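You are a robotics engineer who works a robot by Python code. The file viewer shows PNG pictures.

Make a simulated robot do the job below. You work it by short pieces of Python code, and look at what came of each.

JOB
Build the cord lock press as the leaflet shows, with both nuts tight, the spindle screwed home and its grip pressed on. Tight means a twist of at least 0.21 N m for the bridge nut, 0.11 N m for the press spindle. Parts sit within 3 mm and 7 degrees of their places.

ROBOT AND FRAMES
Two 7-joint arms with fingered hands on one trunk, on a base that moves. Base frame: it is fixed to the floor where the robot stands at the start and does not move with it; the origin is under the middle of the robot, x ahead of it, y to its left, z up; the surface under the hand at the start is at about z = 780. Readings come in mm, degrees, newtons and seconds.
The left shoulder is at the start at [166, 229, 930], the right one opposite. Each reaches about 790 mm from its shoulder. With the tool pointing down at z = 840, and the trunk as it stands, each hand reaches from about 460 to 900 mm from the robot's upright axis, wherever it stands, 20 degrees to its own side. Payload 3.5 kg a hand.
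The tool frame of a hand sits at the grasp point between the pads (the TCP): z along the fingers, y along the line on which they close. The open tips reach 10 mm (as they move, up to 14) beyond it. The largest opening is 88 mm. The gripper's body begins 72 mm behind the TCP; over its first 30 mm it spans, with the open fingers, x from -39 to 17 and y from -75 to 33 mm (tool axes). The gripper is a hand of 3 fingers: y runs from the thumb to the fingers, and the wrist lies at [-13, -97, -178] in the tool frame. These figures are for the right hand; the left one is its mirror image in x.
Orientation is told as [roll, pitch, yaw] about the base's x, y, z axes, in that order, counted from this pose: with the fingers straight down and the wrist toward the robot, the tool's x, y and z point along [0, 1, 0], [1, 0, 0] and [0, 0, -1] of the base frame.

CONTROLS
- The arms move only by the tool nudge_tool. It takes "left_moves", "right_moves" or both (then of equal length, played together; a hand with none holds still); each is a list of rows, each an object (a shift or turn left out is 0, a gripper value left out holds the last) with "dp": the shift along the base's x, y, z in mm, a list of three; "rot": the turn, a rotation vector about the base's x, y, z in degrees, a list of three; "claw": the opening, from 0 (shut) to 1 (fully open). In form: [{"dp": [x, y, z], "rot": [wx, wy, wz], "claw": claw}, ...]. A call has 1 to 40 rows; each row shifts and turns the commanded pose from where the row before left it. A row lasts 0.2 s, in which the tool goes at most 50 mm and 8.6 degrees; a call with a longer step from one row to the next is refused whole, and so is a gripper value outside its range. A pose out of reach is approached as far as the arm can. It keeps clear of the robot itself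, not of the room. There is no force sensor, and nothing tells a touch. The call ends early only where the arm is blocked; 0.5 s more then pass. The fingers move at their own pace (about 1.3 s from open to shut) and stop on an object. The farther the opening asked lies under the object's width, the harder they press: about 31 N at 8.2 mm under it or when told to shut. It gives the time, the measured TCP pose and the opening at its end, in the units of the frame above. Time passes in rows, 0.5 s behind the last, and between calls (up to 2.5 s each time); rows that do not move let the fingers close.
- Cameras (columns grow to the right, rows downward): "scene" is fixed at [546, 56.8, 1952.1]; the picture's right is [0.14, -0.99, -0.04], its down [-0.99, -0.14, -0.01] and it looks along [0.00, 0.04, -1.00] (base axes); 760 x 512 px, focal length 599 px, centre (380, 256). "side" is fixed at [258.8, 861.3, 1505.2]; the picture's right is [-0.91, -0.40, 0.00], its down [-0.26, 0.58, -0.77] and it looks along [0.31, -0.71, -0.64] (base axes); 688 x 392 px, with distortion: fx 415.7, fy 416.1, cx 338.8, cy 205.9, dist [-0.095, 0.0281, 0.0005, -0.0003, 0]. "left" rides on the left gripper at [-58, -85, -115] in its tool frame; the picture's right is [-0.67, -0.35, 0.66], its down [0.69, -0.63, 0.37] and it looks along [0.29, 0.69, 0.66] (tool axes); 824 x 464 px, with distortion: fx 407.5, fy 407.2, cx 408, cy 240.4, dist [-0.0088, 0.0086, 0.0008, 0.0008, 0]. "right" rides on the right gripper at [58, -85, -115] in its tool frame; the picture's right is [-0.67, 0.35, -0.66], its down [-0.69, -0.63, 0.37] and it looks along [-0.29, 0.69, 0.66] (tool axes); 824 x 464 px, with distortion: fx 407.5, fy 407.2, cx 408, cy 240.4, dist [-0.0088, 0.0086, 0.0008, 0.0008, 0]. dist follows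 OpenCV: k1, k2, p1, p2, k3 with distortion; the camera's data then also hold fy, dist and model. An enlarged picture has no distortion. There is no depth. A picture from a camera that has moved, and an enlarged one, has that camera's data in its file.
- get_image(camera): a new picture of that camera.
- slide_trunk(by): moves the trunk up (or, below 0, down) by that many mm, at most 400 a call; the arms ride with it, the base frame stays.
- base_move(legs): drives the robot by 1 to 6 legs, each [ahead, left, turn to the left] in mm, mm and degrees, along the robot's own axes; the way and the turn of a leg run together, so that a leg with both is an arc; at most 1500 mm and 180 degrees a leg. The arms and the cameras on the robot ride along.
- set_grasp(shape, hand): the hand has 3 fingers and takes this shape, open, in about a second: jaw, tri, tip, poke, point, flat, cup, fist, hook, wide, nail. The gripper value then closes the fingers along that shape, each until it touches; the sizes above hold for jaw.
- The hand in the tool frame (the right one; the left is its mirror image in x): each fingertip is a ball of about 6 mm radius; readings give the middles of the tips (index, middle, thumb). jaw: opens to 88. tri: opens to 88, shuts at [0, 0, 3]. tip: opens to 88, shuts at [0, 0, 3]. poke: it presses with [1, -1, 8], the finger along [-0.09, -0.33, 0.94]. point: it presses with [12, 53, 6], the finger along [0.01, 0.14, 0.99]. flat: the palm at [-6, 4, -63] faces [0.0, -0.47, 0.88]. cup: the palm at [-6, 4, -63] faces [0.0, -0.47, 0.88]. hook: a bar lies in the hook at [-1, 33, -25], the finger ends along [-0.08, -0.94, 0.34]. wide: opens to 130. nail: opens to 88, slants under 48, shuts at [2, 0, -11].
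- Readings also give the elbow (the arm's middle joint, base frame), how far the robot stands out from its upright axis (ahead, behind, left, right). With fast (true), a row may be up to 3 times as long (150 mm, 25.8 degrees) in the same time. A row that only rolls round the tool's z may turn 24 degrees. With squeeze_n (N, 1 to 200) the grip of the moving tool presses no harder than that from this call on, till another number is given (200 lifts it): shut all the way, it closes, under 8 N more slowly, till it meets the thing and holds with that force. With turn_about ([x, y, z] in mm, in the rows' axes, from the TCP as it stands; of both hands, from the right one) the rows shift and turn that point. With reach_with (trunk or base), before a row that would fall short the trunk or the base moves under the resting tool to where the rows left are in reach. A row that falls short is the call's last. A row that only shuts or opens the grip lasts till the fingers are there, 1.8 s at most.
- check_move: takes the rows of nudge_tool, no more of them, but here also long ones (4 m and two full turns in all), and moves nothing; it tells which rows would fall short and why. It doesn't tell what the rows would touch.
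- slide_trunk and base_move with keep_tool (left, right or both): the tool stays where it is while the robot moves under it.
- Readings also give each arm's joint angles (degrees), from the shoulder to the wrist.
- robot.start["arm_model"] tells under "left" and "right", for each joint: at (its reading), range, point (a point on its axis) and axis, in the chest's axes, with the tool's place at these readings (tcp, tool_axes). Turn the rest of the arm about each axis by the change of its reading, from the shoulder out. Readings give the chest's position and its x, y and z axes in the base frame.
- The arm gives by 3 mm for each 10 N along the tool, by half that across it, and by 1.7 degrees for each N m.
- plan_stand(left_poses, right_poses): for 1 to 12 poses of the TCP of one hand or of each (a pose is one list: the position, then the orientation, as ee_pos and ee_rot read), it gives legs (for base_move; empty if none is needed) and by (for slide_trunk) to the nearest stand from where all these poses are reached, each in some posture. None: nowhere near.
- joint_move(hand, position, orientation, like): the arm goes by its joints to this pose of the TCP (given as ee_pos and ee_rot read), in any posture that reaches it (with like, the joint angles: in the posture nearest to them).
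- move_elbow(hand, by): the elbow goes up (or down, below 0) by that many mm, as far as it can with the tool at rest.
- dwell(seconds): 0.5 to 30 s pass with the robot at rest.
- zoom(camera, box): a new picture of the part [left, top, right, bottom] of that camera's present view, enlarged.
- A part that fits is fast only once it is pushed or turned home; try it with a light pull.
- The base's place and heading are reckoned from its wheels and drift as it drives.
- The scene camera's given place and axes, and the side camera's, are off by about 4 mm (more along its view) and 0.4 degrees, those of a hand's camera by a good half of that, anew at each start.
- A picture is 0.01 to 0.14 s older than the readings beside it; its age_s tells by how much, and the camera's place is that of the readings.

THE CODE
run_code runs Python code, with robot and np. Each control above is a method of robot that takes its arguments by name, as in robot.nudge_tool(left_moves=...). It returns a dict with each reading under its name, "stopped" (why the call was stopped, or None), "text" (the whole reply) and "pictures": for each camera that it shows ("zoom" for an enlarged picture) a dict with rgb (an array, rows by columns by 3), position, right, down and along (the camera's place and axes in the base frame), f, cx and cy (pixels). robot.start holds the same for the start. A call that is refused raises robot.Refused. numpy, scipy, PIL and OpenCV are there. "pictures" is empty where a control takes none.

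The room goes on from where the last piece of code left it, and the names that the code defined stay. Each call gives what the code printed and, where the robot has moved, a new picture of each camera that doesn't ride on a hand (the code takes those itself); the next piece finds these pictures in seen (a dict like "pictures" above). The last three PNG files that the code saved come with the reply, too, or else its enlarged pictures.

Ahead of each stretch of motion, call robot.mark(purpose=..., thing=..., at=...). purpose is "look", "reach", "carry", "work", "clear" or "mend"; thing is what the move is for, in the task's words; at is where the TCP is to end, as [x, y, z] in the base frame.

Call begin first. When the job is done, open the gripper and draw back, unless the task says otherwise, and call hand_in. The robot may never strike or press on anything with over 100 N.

Request:
begin()

```text
The code runs in /workdir/runs/start0.
t: 0.0
left_ee_pos: [494.0, 269.5, 1176.4]
left_ee_rot: [-0.2, 0.0, 0.0]
left_grip_width: 87.6
left_shape: jaw
left_fingertips: [[-4.9, 49.4, 1.9], [8.5, 50.1, 3.1], [0.2, -50.2, 0.7]]
left_joint angles: [170.6, 79.3, -76.2, 80.6, 164.6, -153.0, 103.3]
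left_elbow: [291.6, 421.9, 1129.8]
right_ee_pos: [528.4, -230.8, 1181.7]
right_ee_rot: [0.0, 0.1, 0.2]
right_grip_width: 87.6
right_shape: jaw
right_fingertips: [[5.2, 48.0, 1.7], [-8.7, 50.2, 3.3], [0.3, -50.0, 1.6]]
right_joint angles: [168.2, 71.3, -76.4, 74.0, 156.8, -146.4, 98.3]
right_elbow: [311.2, -387.9, 1137.3]
trunk travel left (down, up): [-25.0, 430.0]
robot x, y, heading: [-2.2, 0.5, 0.2]
stands out: [592.0, 249.0, 491.0, 458.0]
chest position: [113.7, 0.6, 916.1]
chest axes: [[0.8841, -0.0001, -0.4674], [0.0, 1.0, -0.0002], [0.4674, 0.0002, 0.8841]]
at 0 s; pictures: scene, side
```

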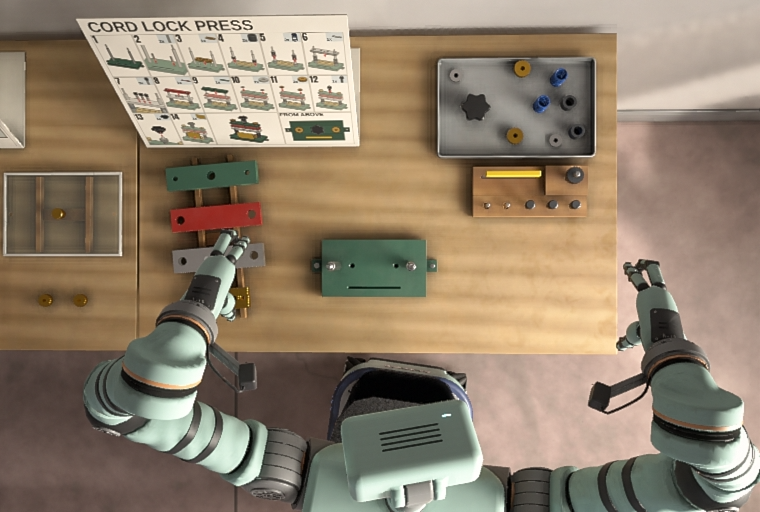

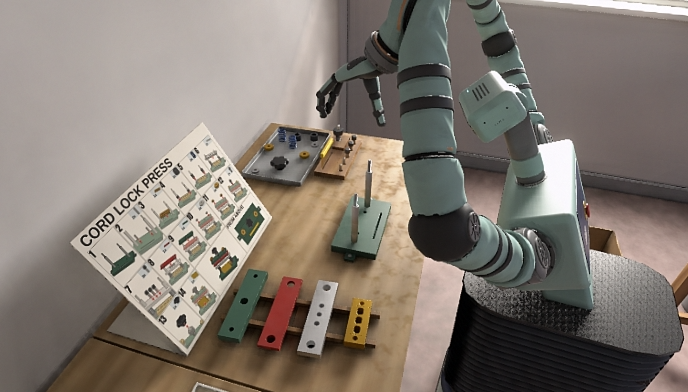

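```python
from PIL import Image
import cv2
def sv(p,name,scale=1):
    im=Image.fromarray(np.asarray(p['rgb']).astype('uint8'))
    if scale!=1: im=im.resize((int(im.width*scale),int(im.height*scale)),Image.LANCZOS)
    im.save(name)
def zm(cam,box,name=None,scale=1):
    r=robot.zoom(camera=cam,box=box)
    p=r['pictures']['zoom']
    if name: sv(p,name,scale)
    return p
p=zm('scene',[70,5,370,155],'a.png');print(p['rgb'].shape,{k:v for k,v in p.items() if k!='rgb'})
p=zm('side',[60,115,280,365],'b.png');print(p['rgb'].shape)
print(robot.start.keys())
```

```text
(512, 760, 3) {'position': array([ 546. ,   56.8, 1952.1]), 'right': array([ 0.1372, -0.9897, -0.0402]), 'down': array([-0.9905, -0.137 , -0.0055]), 'along': array([ 0.    ,  0.0405, -0.9992]), 'f': 1518.3, 'cx': 785.3, 'cy': 648.5, 'age_s': 0.12}
(389, 688, 3)
dict_keys(['stopped', 'text', 't', 'left_ee_pos', 'left_ee_rot', 'left_grip_width', 'left_shape', 'left_fingertips', 'left_joint angles', 'left_elbow', 'right_ee_pos', 'right_ee_rot', 'right_grip_width', 'right_shape', 'right_fingertips', 'right_joint angles', 'right_elbow', 'trunk travel left (down, up)', 'robot x, y, heading', 'stands out', 'chest position', 'chest axes', 'pictures', 'arm_model'])
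at 0 s; pictures: a.png, b.png
```

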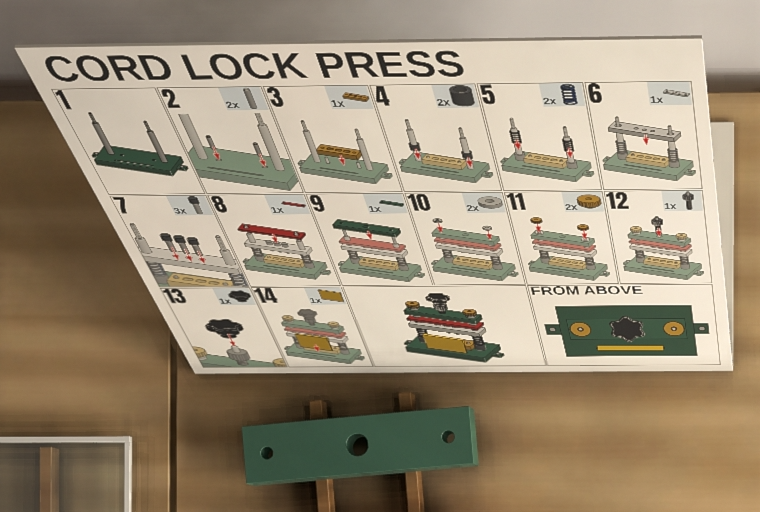

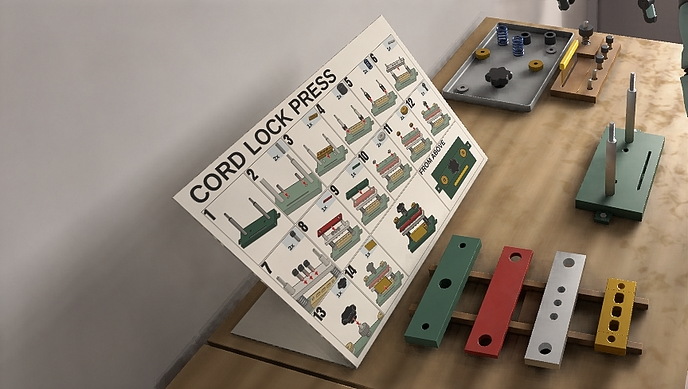

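```python
zm('scene',[85,20,212,105],'a.png',1.6)
zm('scene',[195,20,322,105],'b.png',1.6)
zm('scene',[240,20,367,105],'c.png',1.6)
```

```text
at 0 s; pictures: a.png, b.png, c.png
```

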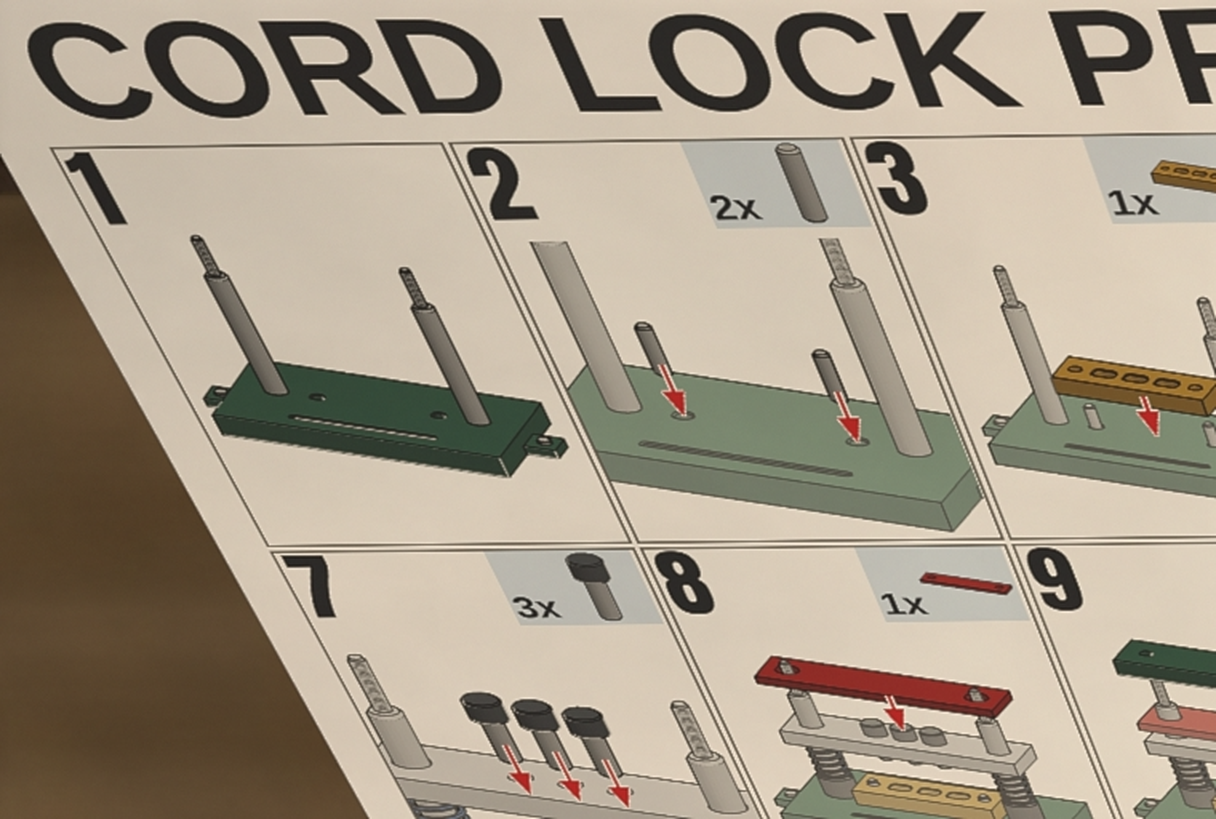

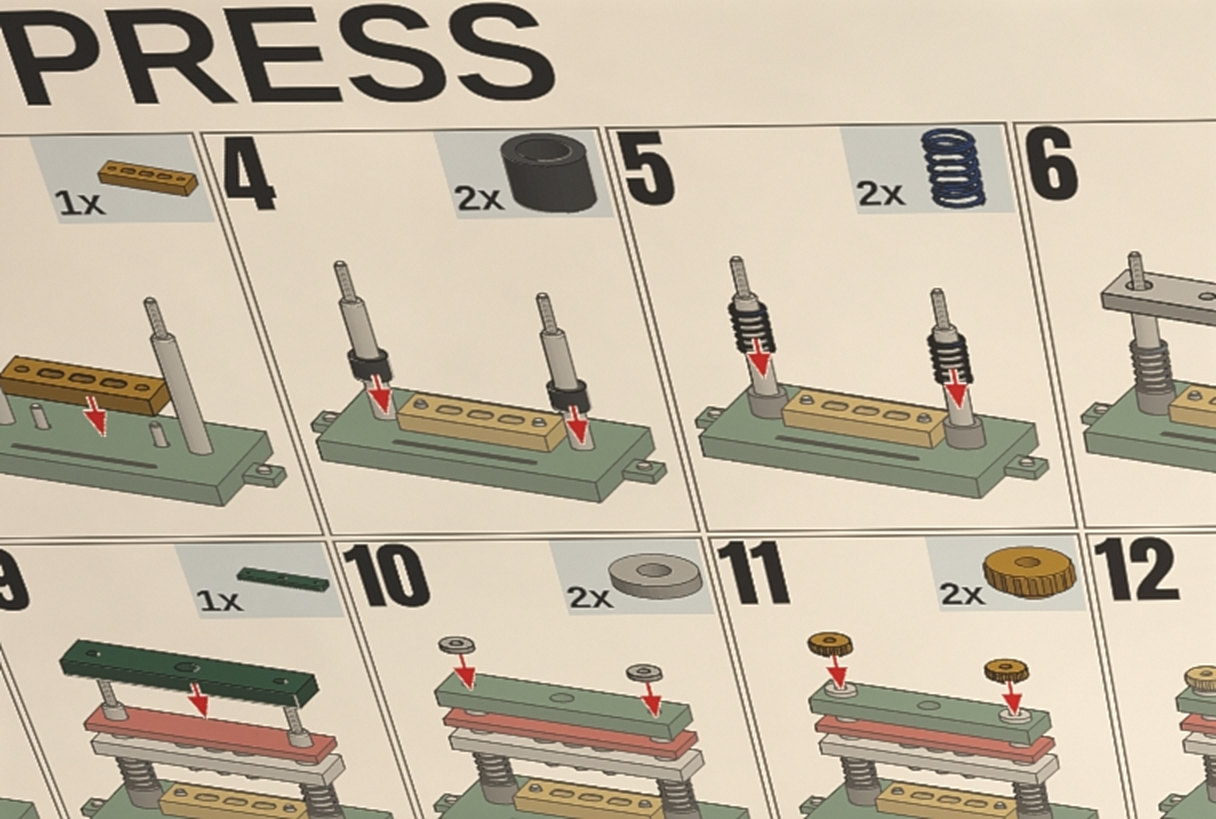

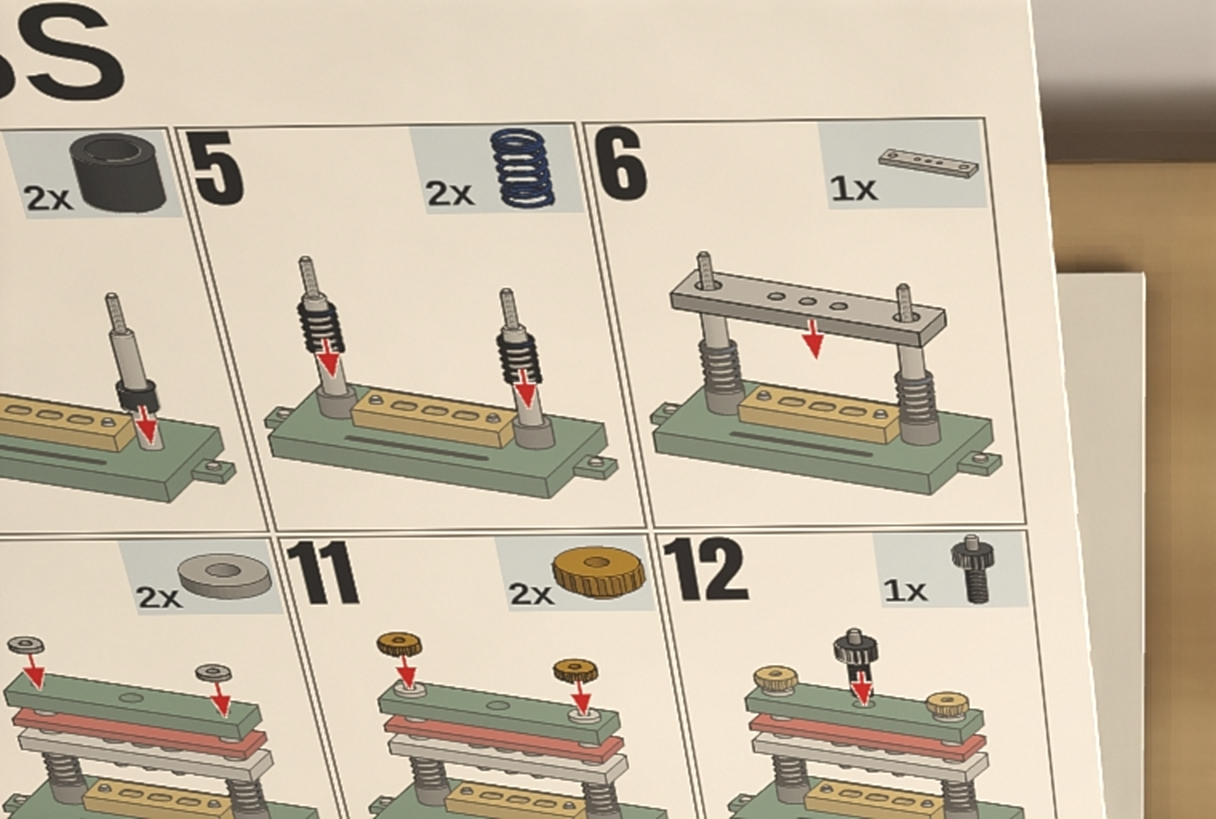

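```python
zm('scene',[110,68,237,153],'a.png',1.6)
zm('scene',[220,68,347,153],'b.png',1.6)
```

```text
at 0 s; pictures: a.png, b.png
```

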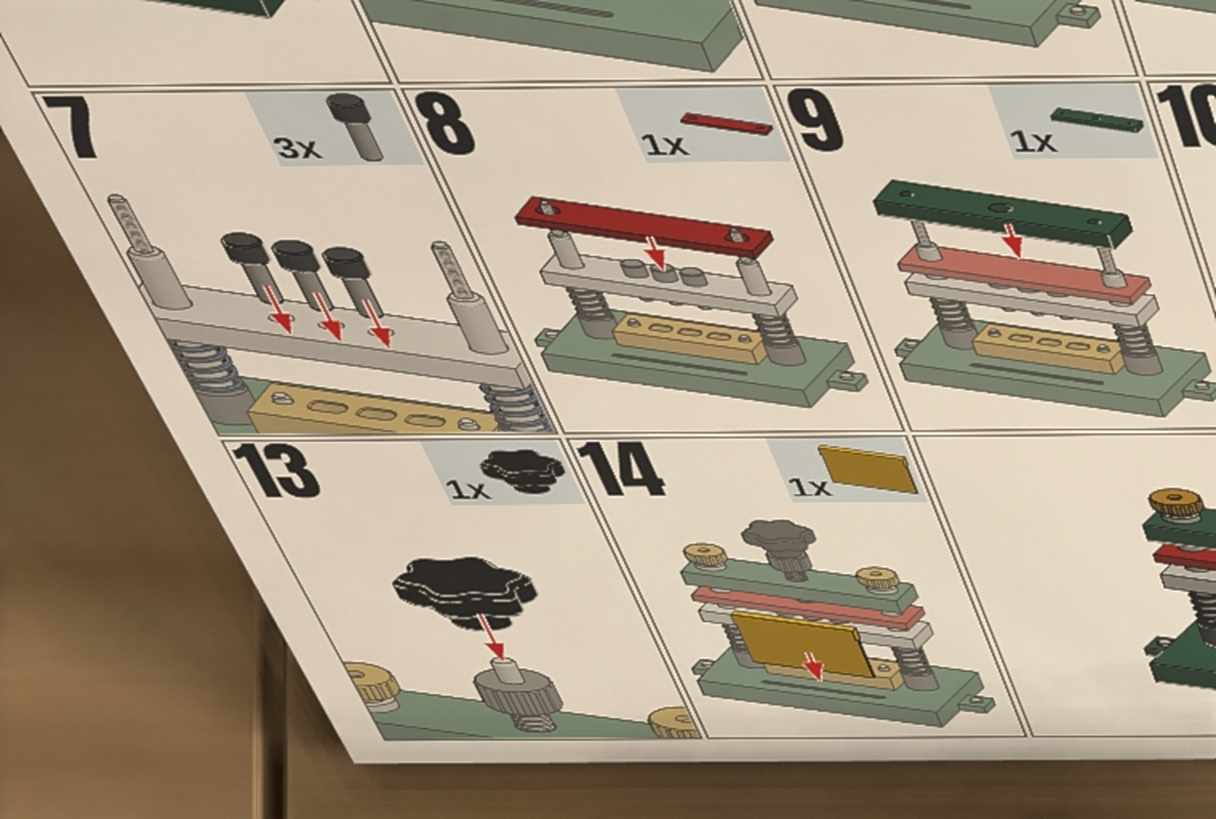

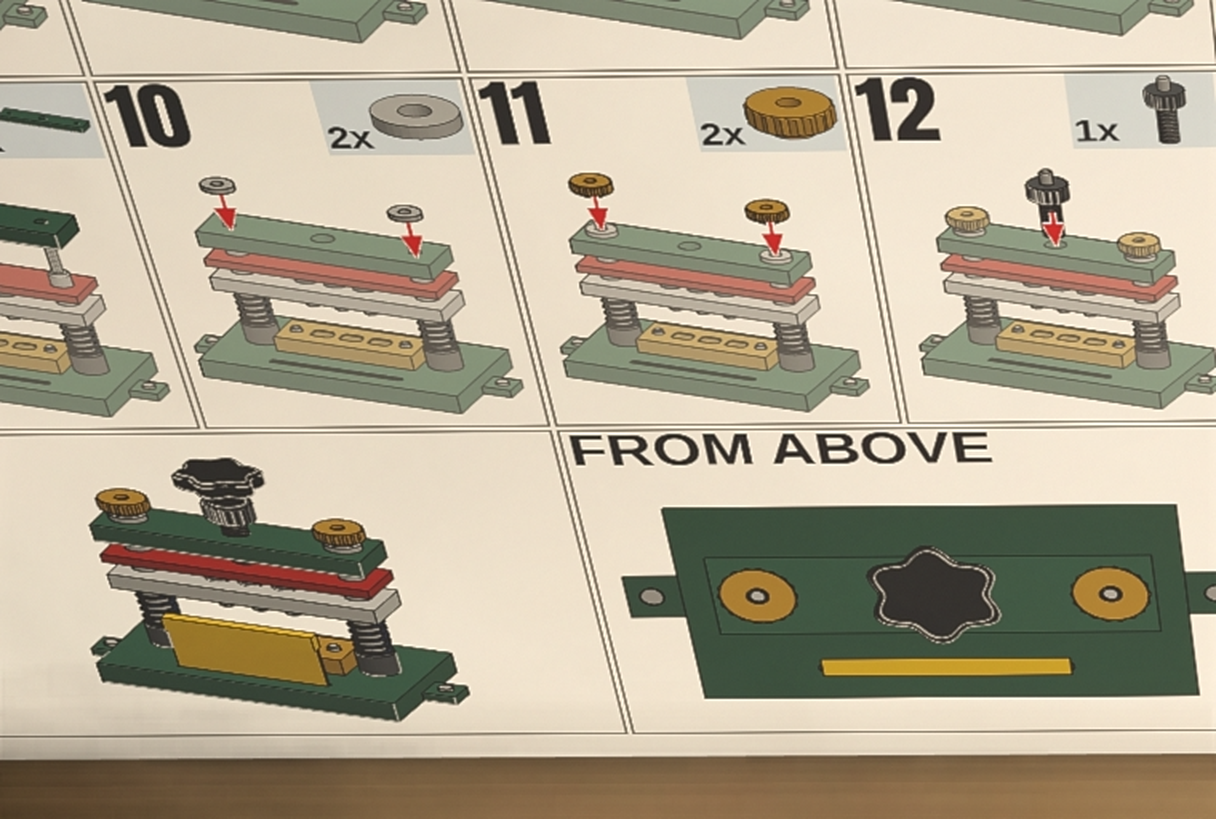

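```python
zm('scene',[430,48,610,168],'a.png',1.5)
zm('scene',[465,150,595,235],'b.png',1.5)
zm('scene',[305,220,445,315],'c.png',1.5)
```

```text
at 0 s; pictures: a.png, b.png, c.png
```

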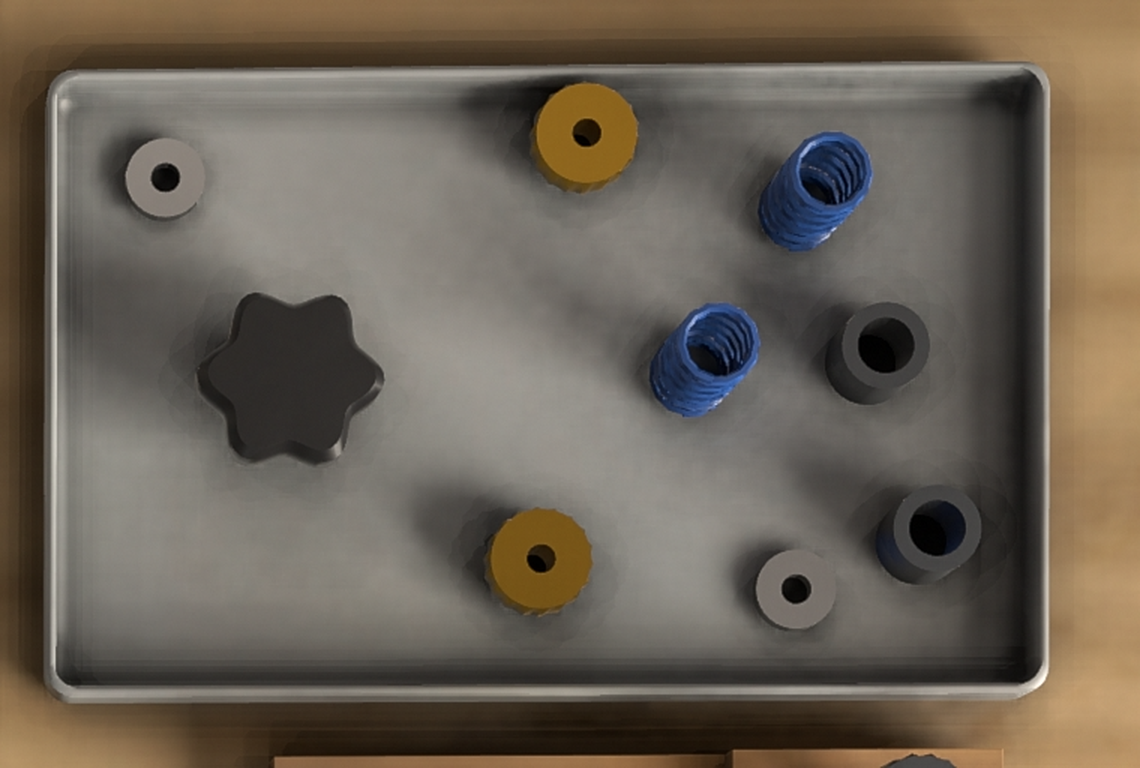

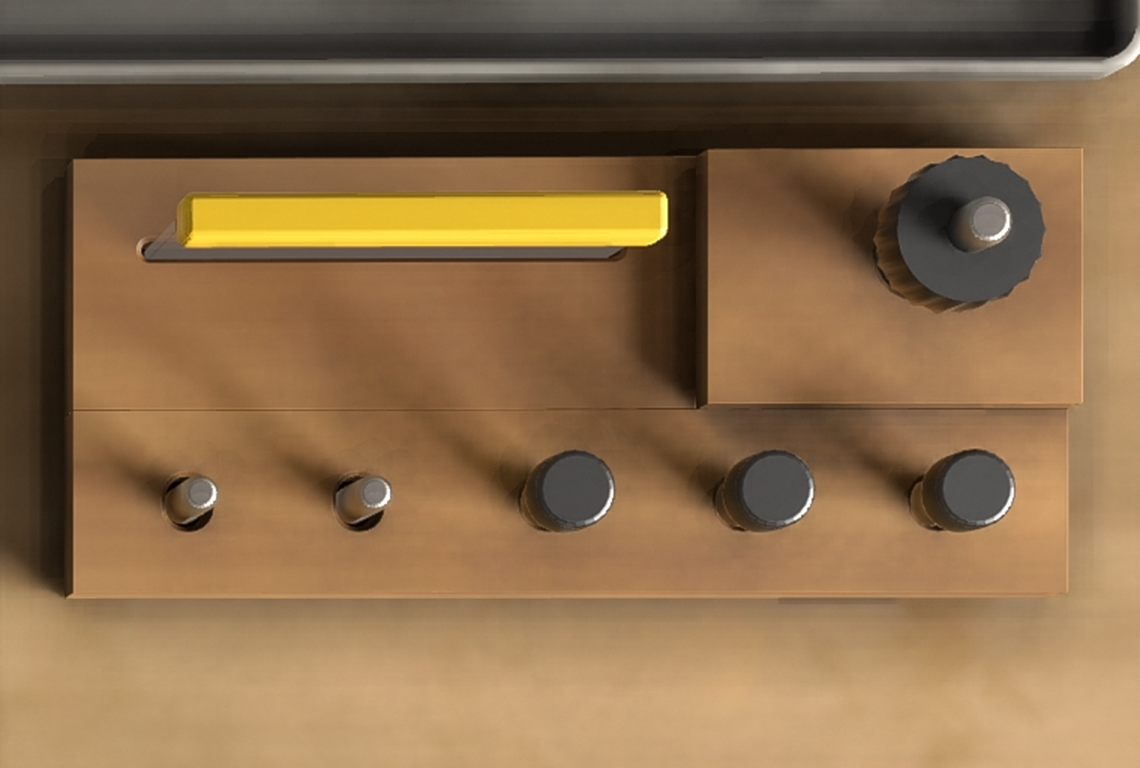

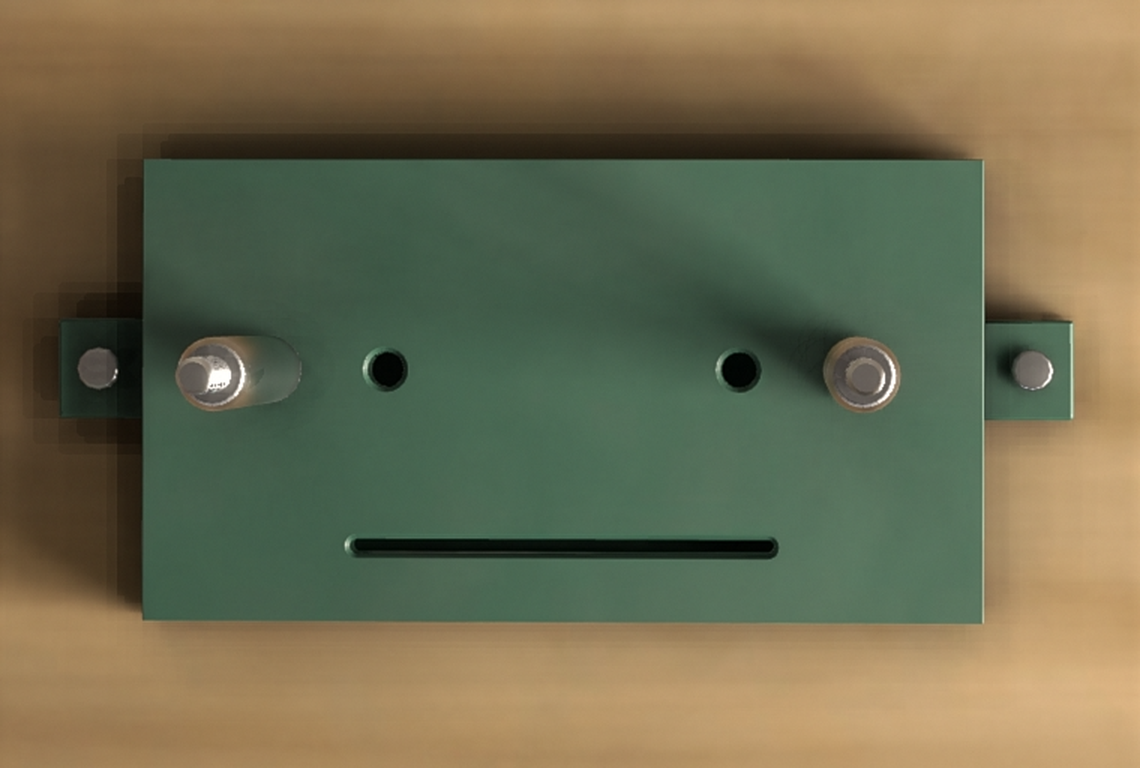

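```python
zm('side',[235,112,365,186],'a.png',1.8)
zm('side',[270,150,470,264],'b.png',1.8)
zm('side',[205,255,395,363],'c.png',1.8)
```

```text
at 0 s; pictures: a.png, b.png, c.png
```

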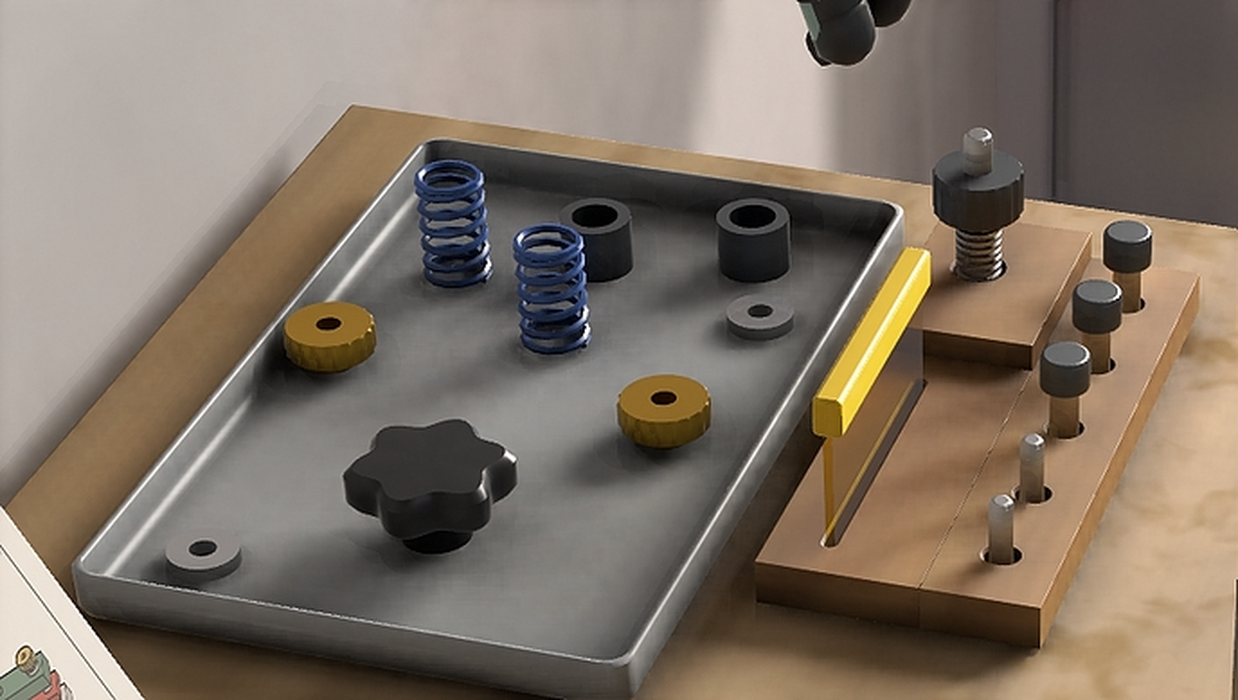

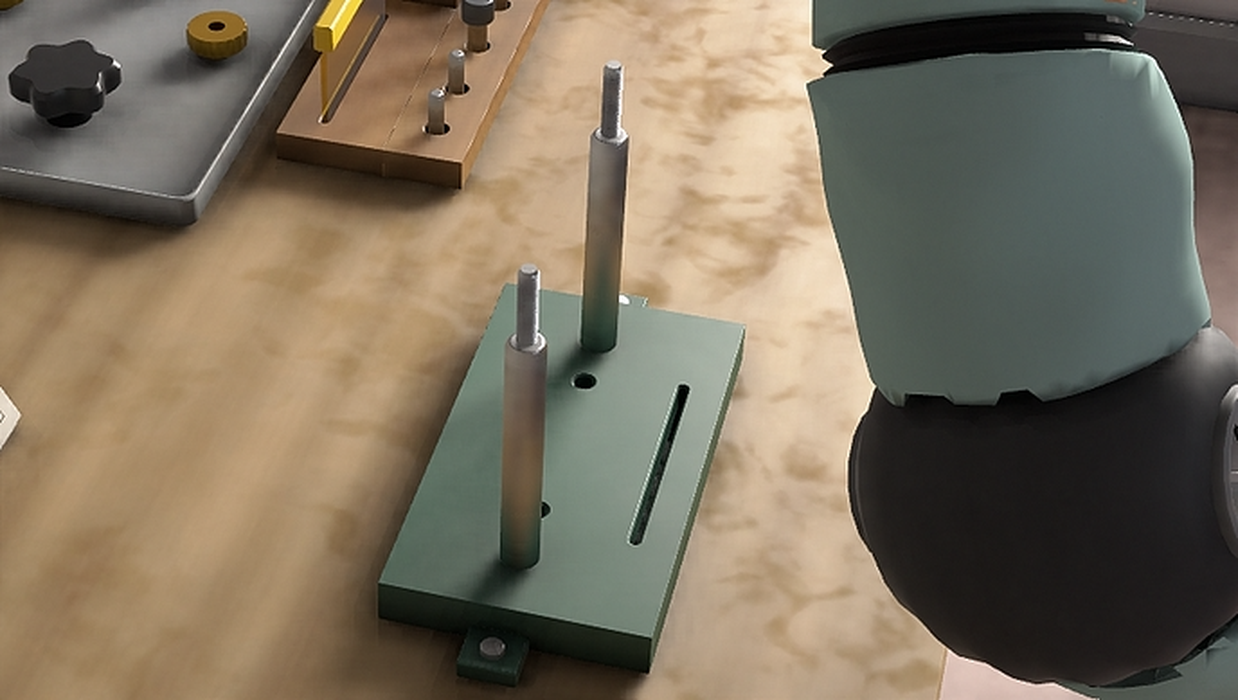

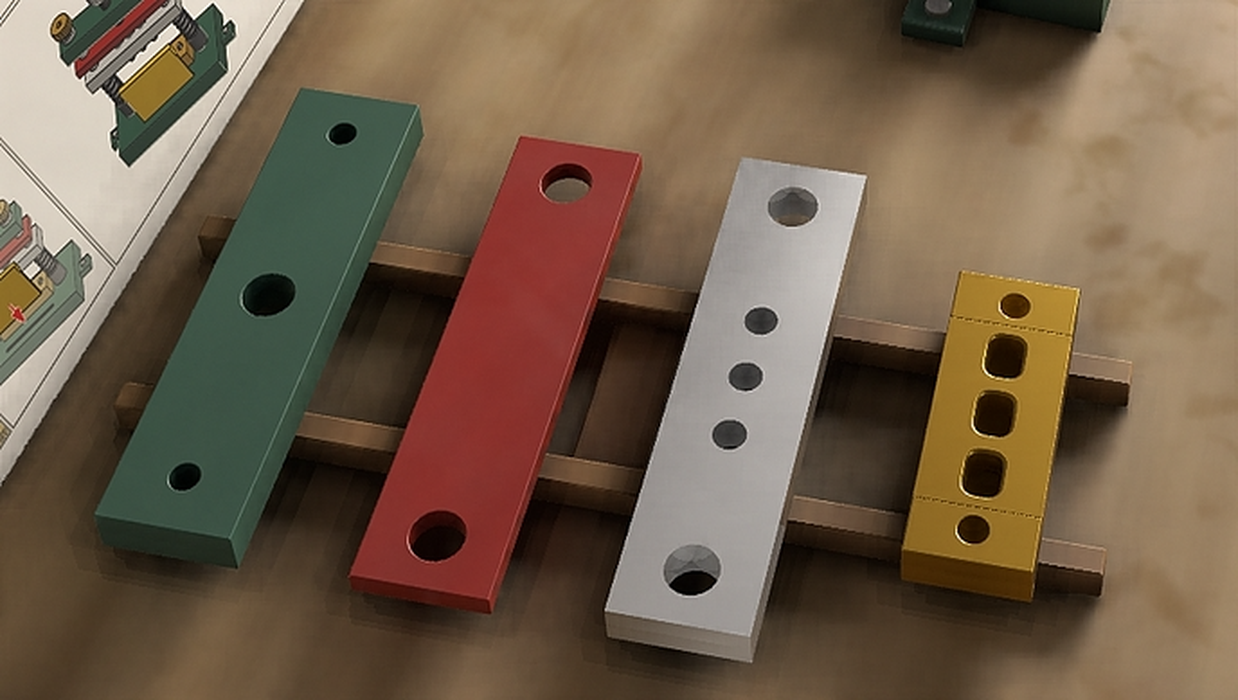

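```python
pl=robot.get_image(camera='left')['pictures']['left']; pr=robot.get_image(camera='right')['pictures']['right']
sv(pl,'a.png',1.4); sv(pr,'b.png',1.4)
zm('scene',[150,140,300,330],'c.png',1.5)
print({k:v for k,v in pl.items() if k!='rgb'})
print({k:v for k,v in robot.start['pictures']['side'].items() if k!='rgb'})
print(robot.start['arm_model'])
```

```text
{'position': array([ 407.5,  212.2, 1292.6]), 'right': array([-0.3467, -0.671 , -0.6554]), 'down': array([-0.6283,  0.6849, -0.3688]), 'along': array([ 0.6964,  0.2839, -0.659 ]), 'f': 407.5, 'cx': 408.0, 'cy': 240.4, 'fy': 407.2, 'dist': array([-0.0088,  0.0086,  0.0008,  0.0008,  0.    ]), 'model': 'radial', 'age_s': 0.018}
{'position': array([ 258.8,  861.3, 1505.2]), 'right': array([-0.9147, -0.4042,  0.    ]), 'down': array([-0.2569,  0.5813, -0.7721]), 'along': array([ 0.3121, -0.7062, -0.6355]), 'f': 415.7, 'cx': 338.8, 'cy': 205.9, 'fy': 416.1, 'dist': array([-0.095 ,  0.0281,  0.0005, -0.0003,  0.    ]), 'model': 'radial', 'age_s': 0.078}
{'left': {'at': [170.57, 79.34, -76.22, 80.57, 164.62, -153.01, 103.29], 'range': [[-66.0, 170.0], [-23.0, 147.0], [-147.0, 147.0], [2.0, 144.0], [-164.0, 164.0], [-164.0, 164.0], [-172.0, 172.0]], 'point': [[35.1, 172.8, -0.4], [38.2, 228.5, 37.4], [44.8, 292.5, 100.9], [57.3, 421.8, 269.4], [52.1, 393.1, 360.8], [35.7, 282.3, 519.7], [85.6, 282.3, 496.7]], 'axis': [[0.0016, -0.9553, -0.2957], [-0.9872, -0.0485, 0.1516], [-0.073, -0.7084, -0.7021], [0.9925, -0.1206, 0.0185], [0.0845, 0.57, -0.8173], [-0.8066, 0.1991, -0.5566], [-0.9084, 0.001, 0.4181]], 'slides': [False, False, False, False, False, False, False], 'tcp': [205.2, 269.4, 409.0], 'tool_axes': [[0.0007, 1.0, -0.0009], [0.8806, -0.0002, 0.4738], [0.4738, -0.0011, -0.8806]]}, 'right': {'at': [168.21, 71.34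, -76.41, 73.98, 156.83, -146.37, 98.25], 'range': [[-66.0, 170.0], [-23.0, 147.0], [-147.0, 147.0], [2.0, 144.0], [-164.0, 164.0], [-164.0, 164.0], [-172.0, 172.0]], 'point': [[35.1, -173.2, -0.4], [39.0, -228.9, 37.2], [49.5, -283.6, 108.4], [71.8, -388.5, 292.2], [72.1, -357.7, 383.0], [64.8, -243.3, 540.0], [114.7, -243.3, 516.9]], 'axis': [[-0.0014, -0.9554, 0.2954], [0.9799, -0.0602, -0.1902], [0.1157, -0.6051, 0.7877], [-0.9907, -0.128, 0.0472], [-0.0375, 0.5883, 0.8078], [0.8146, 0.1241, 0.5666], [0.907, 0.0001, -0.4211]], 'slides': [False, False, False, False, False, False, False], 'tcp': [234.0, -230.6, 428.8], 'tool_axes': [[0.0, 1.0, 0.0003], [0.8822, -0.0001, 0.4709], [0.4709, 0.0002, -0.8822]]}}
at 0 s; pictures: a.png, b.png, c.png
```

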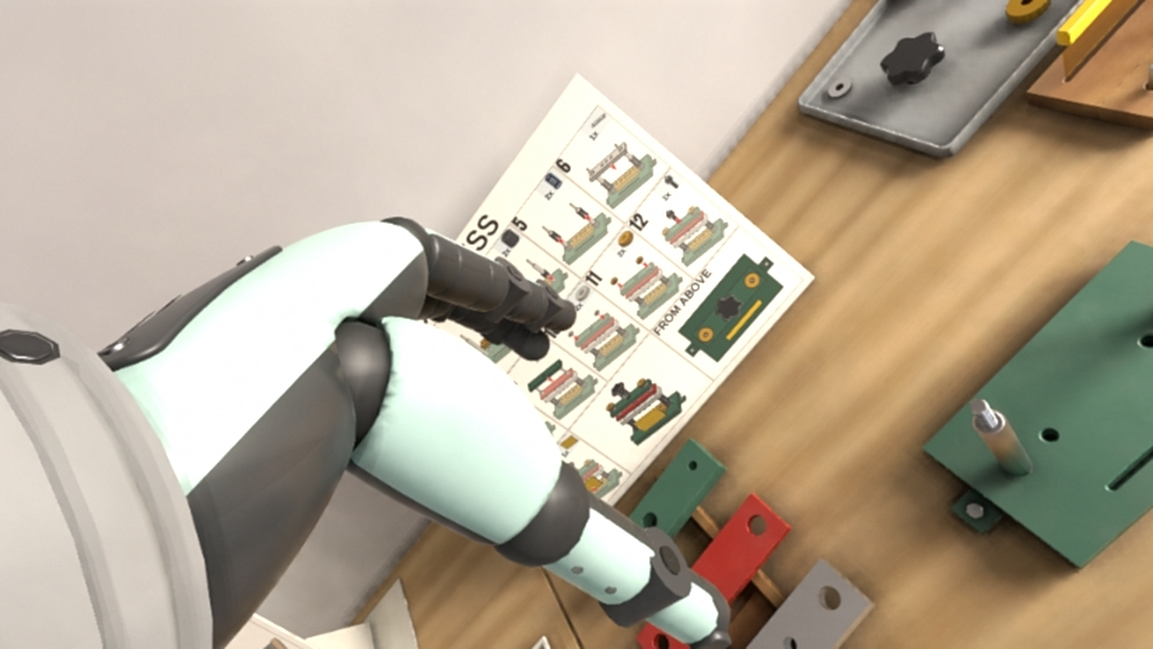

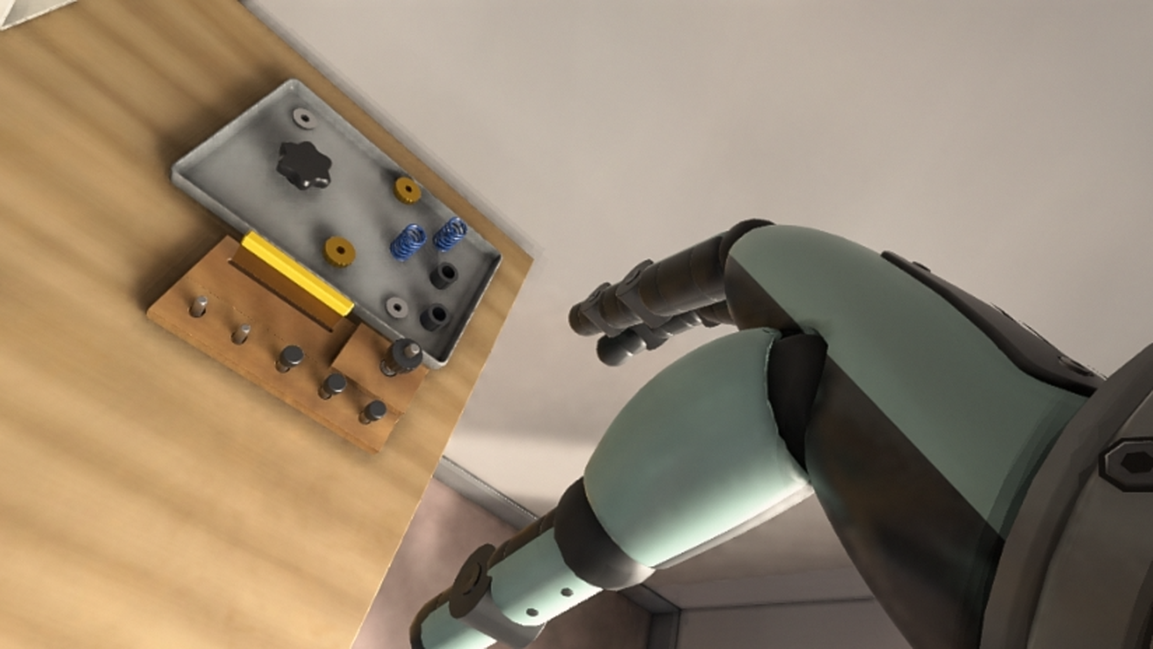

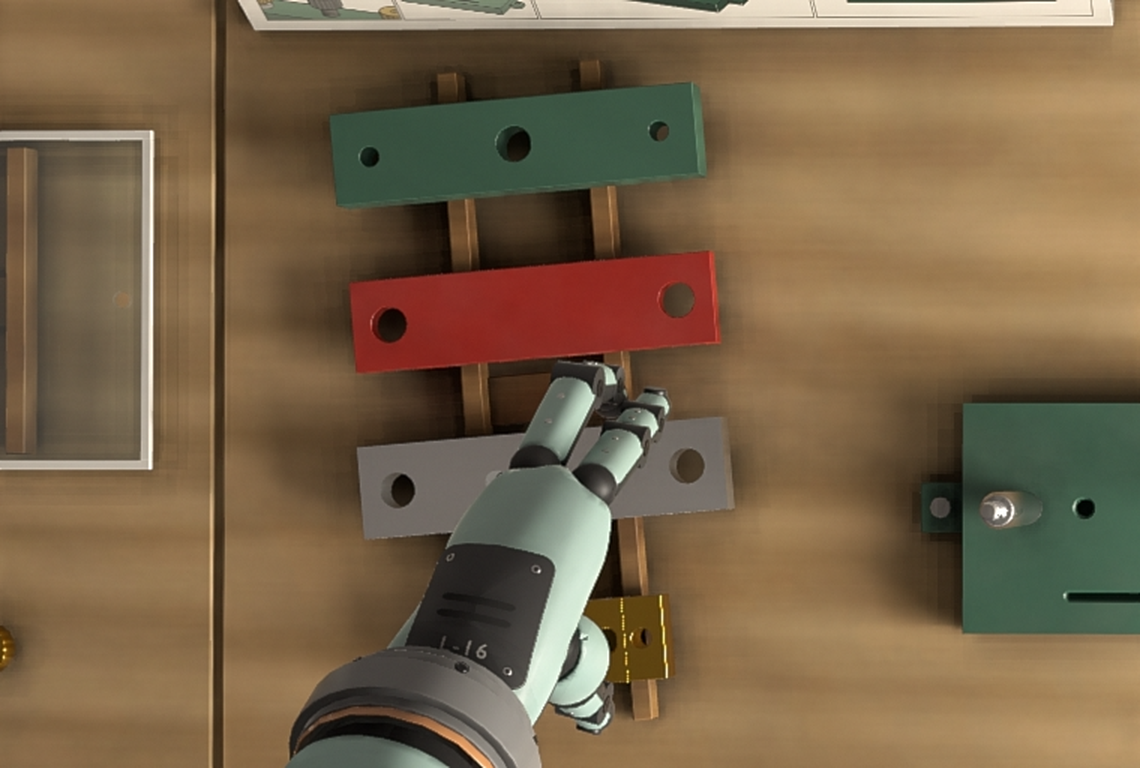

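```python
import time, pickle
from scipy.spatial.transform import Rotation as Rot
from scipy.optimize import least_squares
from PIL import ImageDraw
PIC={}; state=dict(robot.start); stamp=[0]
def shot(name,cam,box=None,file=None,scale=1.5):
    r=robot.zoom(camera=cam,box=[int(round(b)) for b in box]) if box is not None else robot.get_image(camera=cam)
    p=dict(r['pictures']['zoom' if box is not None else cam]); p['cam']=cam; p['stamp']=stamp[0]; p['scale']=scale
    PIC[name]=p
    if file: sv(p,file,scale)
    return p
shot('sc_base','scene',[305,220,445,315],'a.png',1.5)
shot('sd_base','side',[320,152,410,266],'b.png',2.5)
shot('l_base','left',[640,160,824,420],'c.png',2.2)
for k in PIC: print(k,PIC[k]['rgb'].shape,PIC[k]['f'],PIC[k]['cx'],PIC[k]['cy'],PIC[k]['along'])
```

```text
sc_base (512, 760, 3) 3230.1 406.9 194.0 [ 0.      0.0405 -0.9992]
sd_base (389, 688, 3) 1411.9 254.4 183.6 [ 0.3121 -0.7062 -0.6355]
l_base (460, 824, 3) 719.6 58.1 142.5 [ 0.6964  0.2839 -0.659 ]
at 0 s; pictures: a.png, b.png, c.png
```

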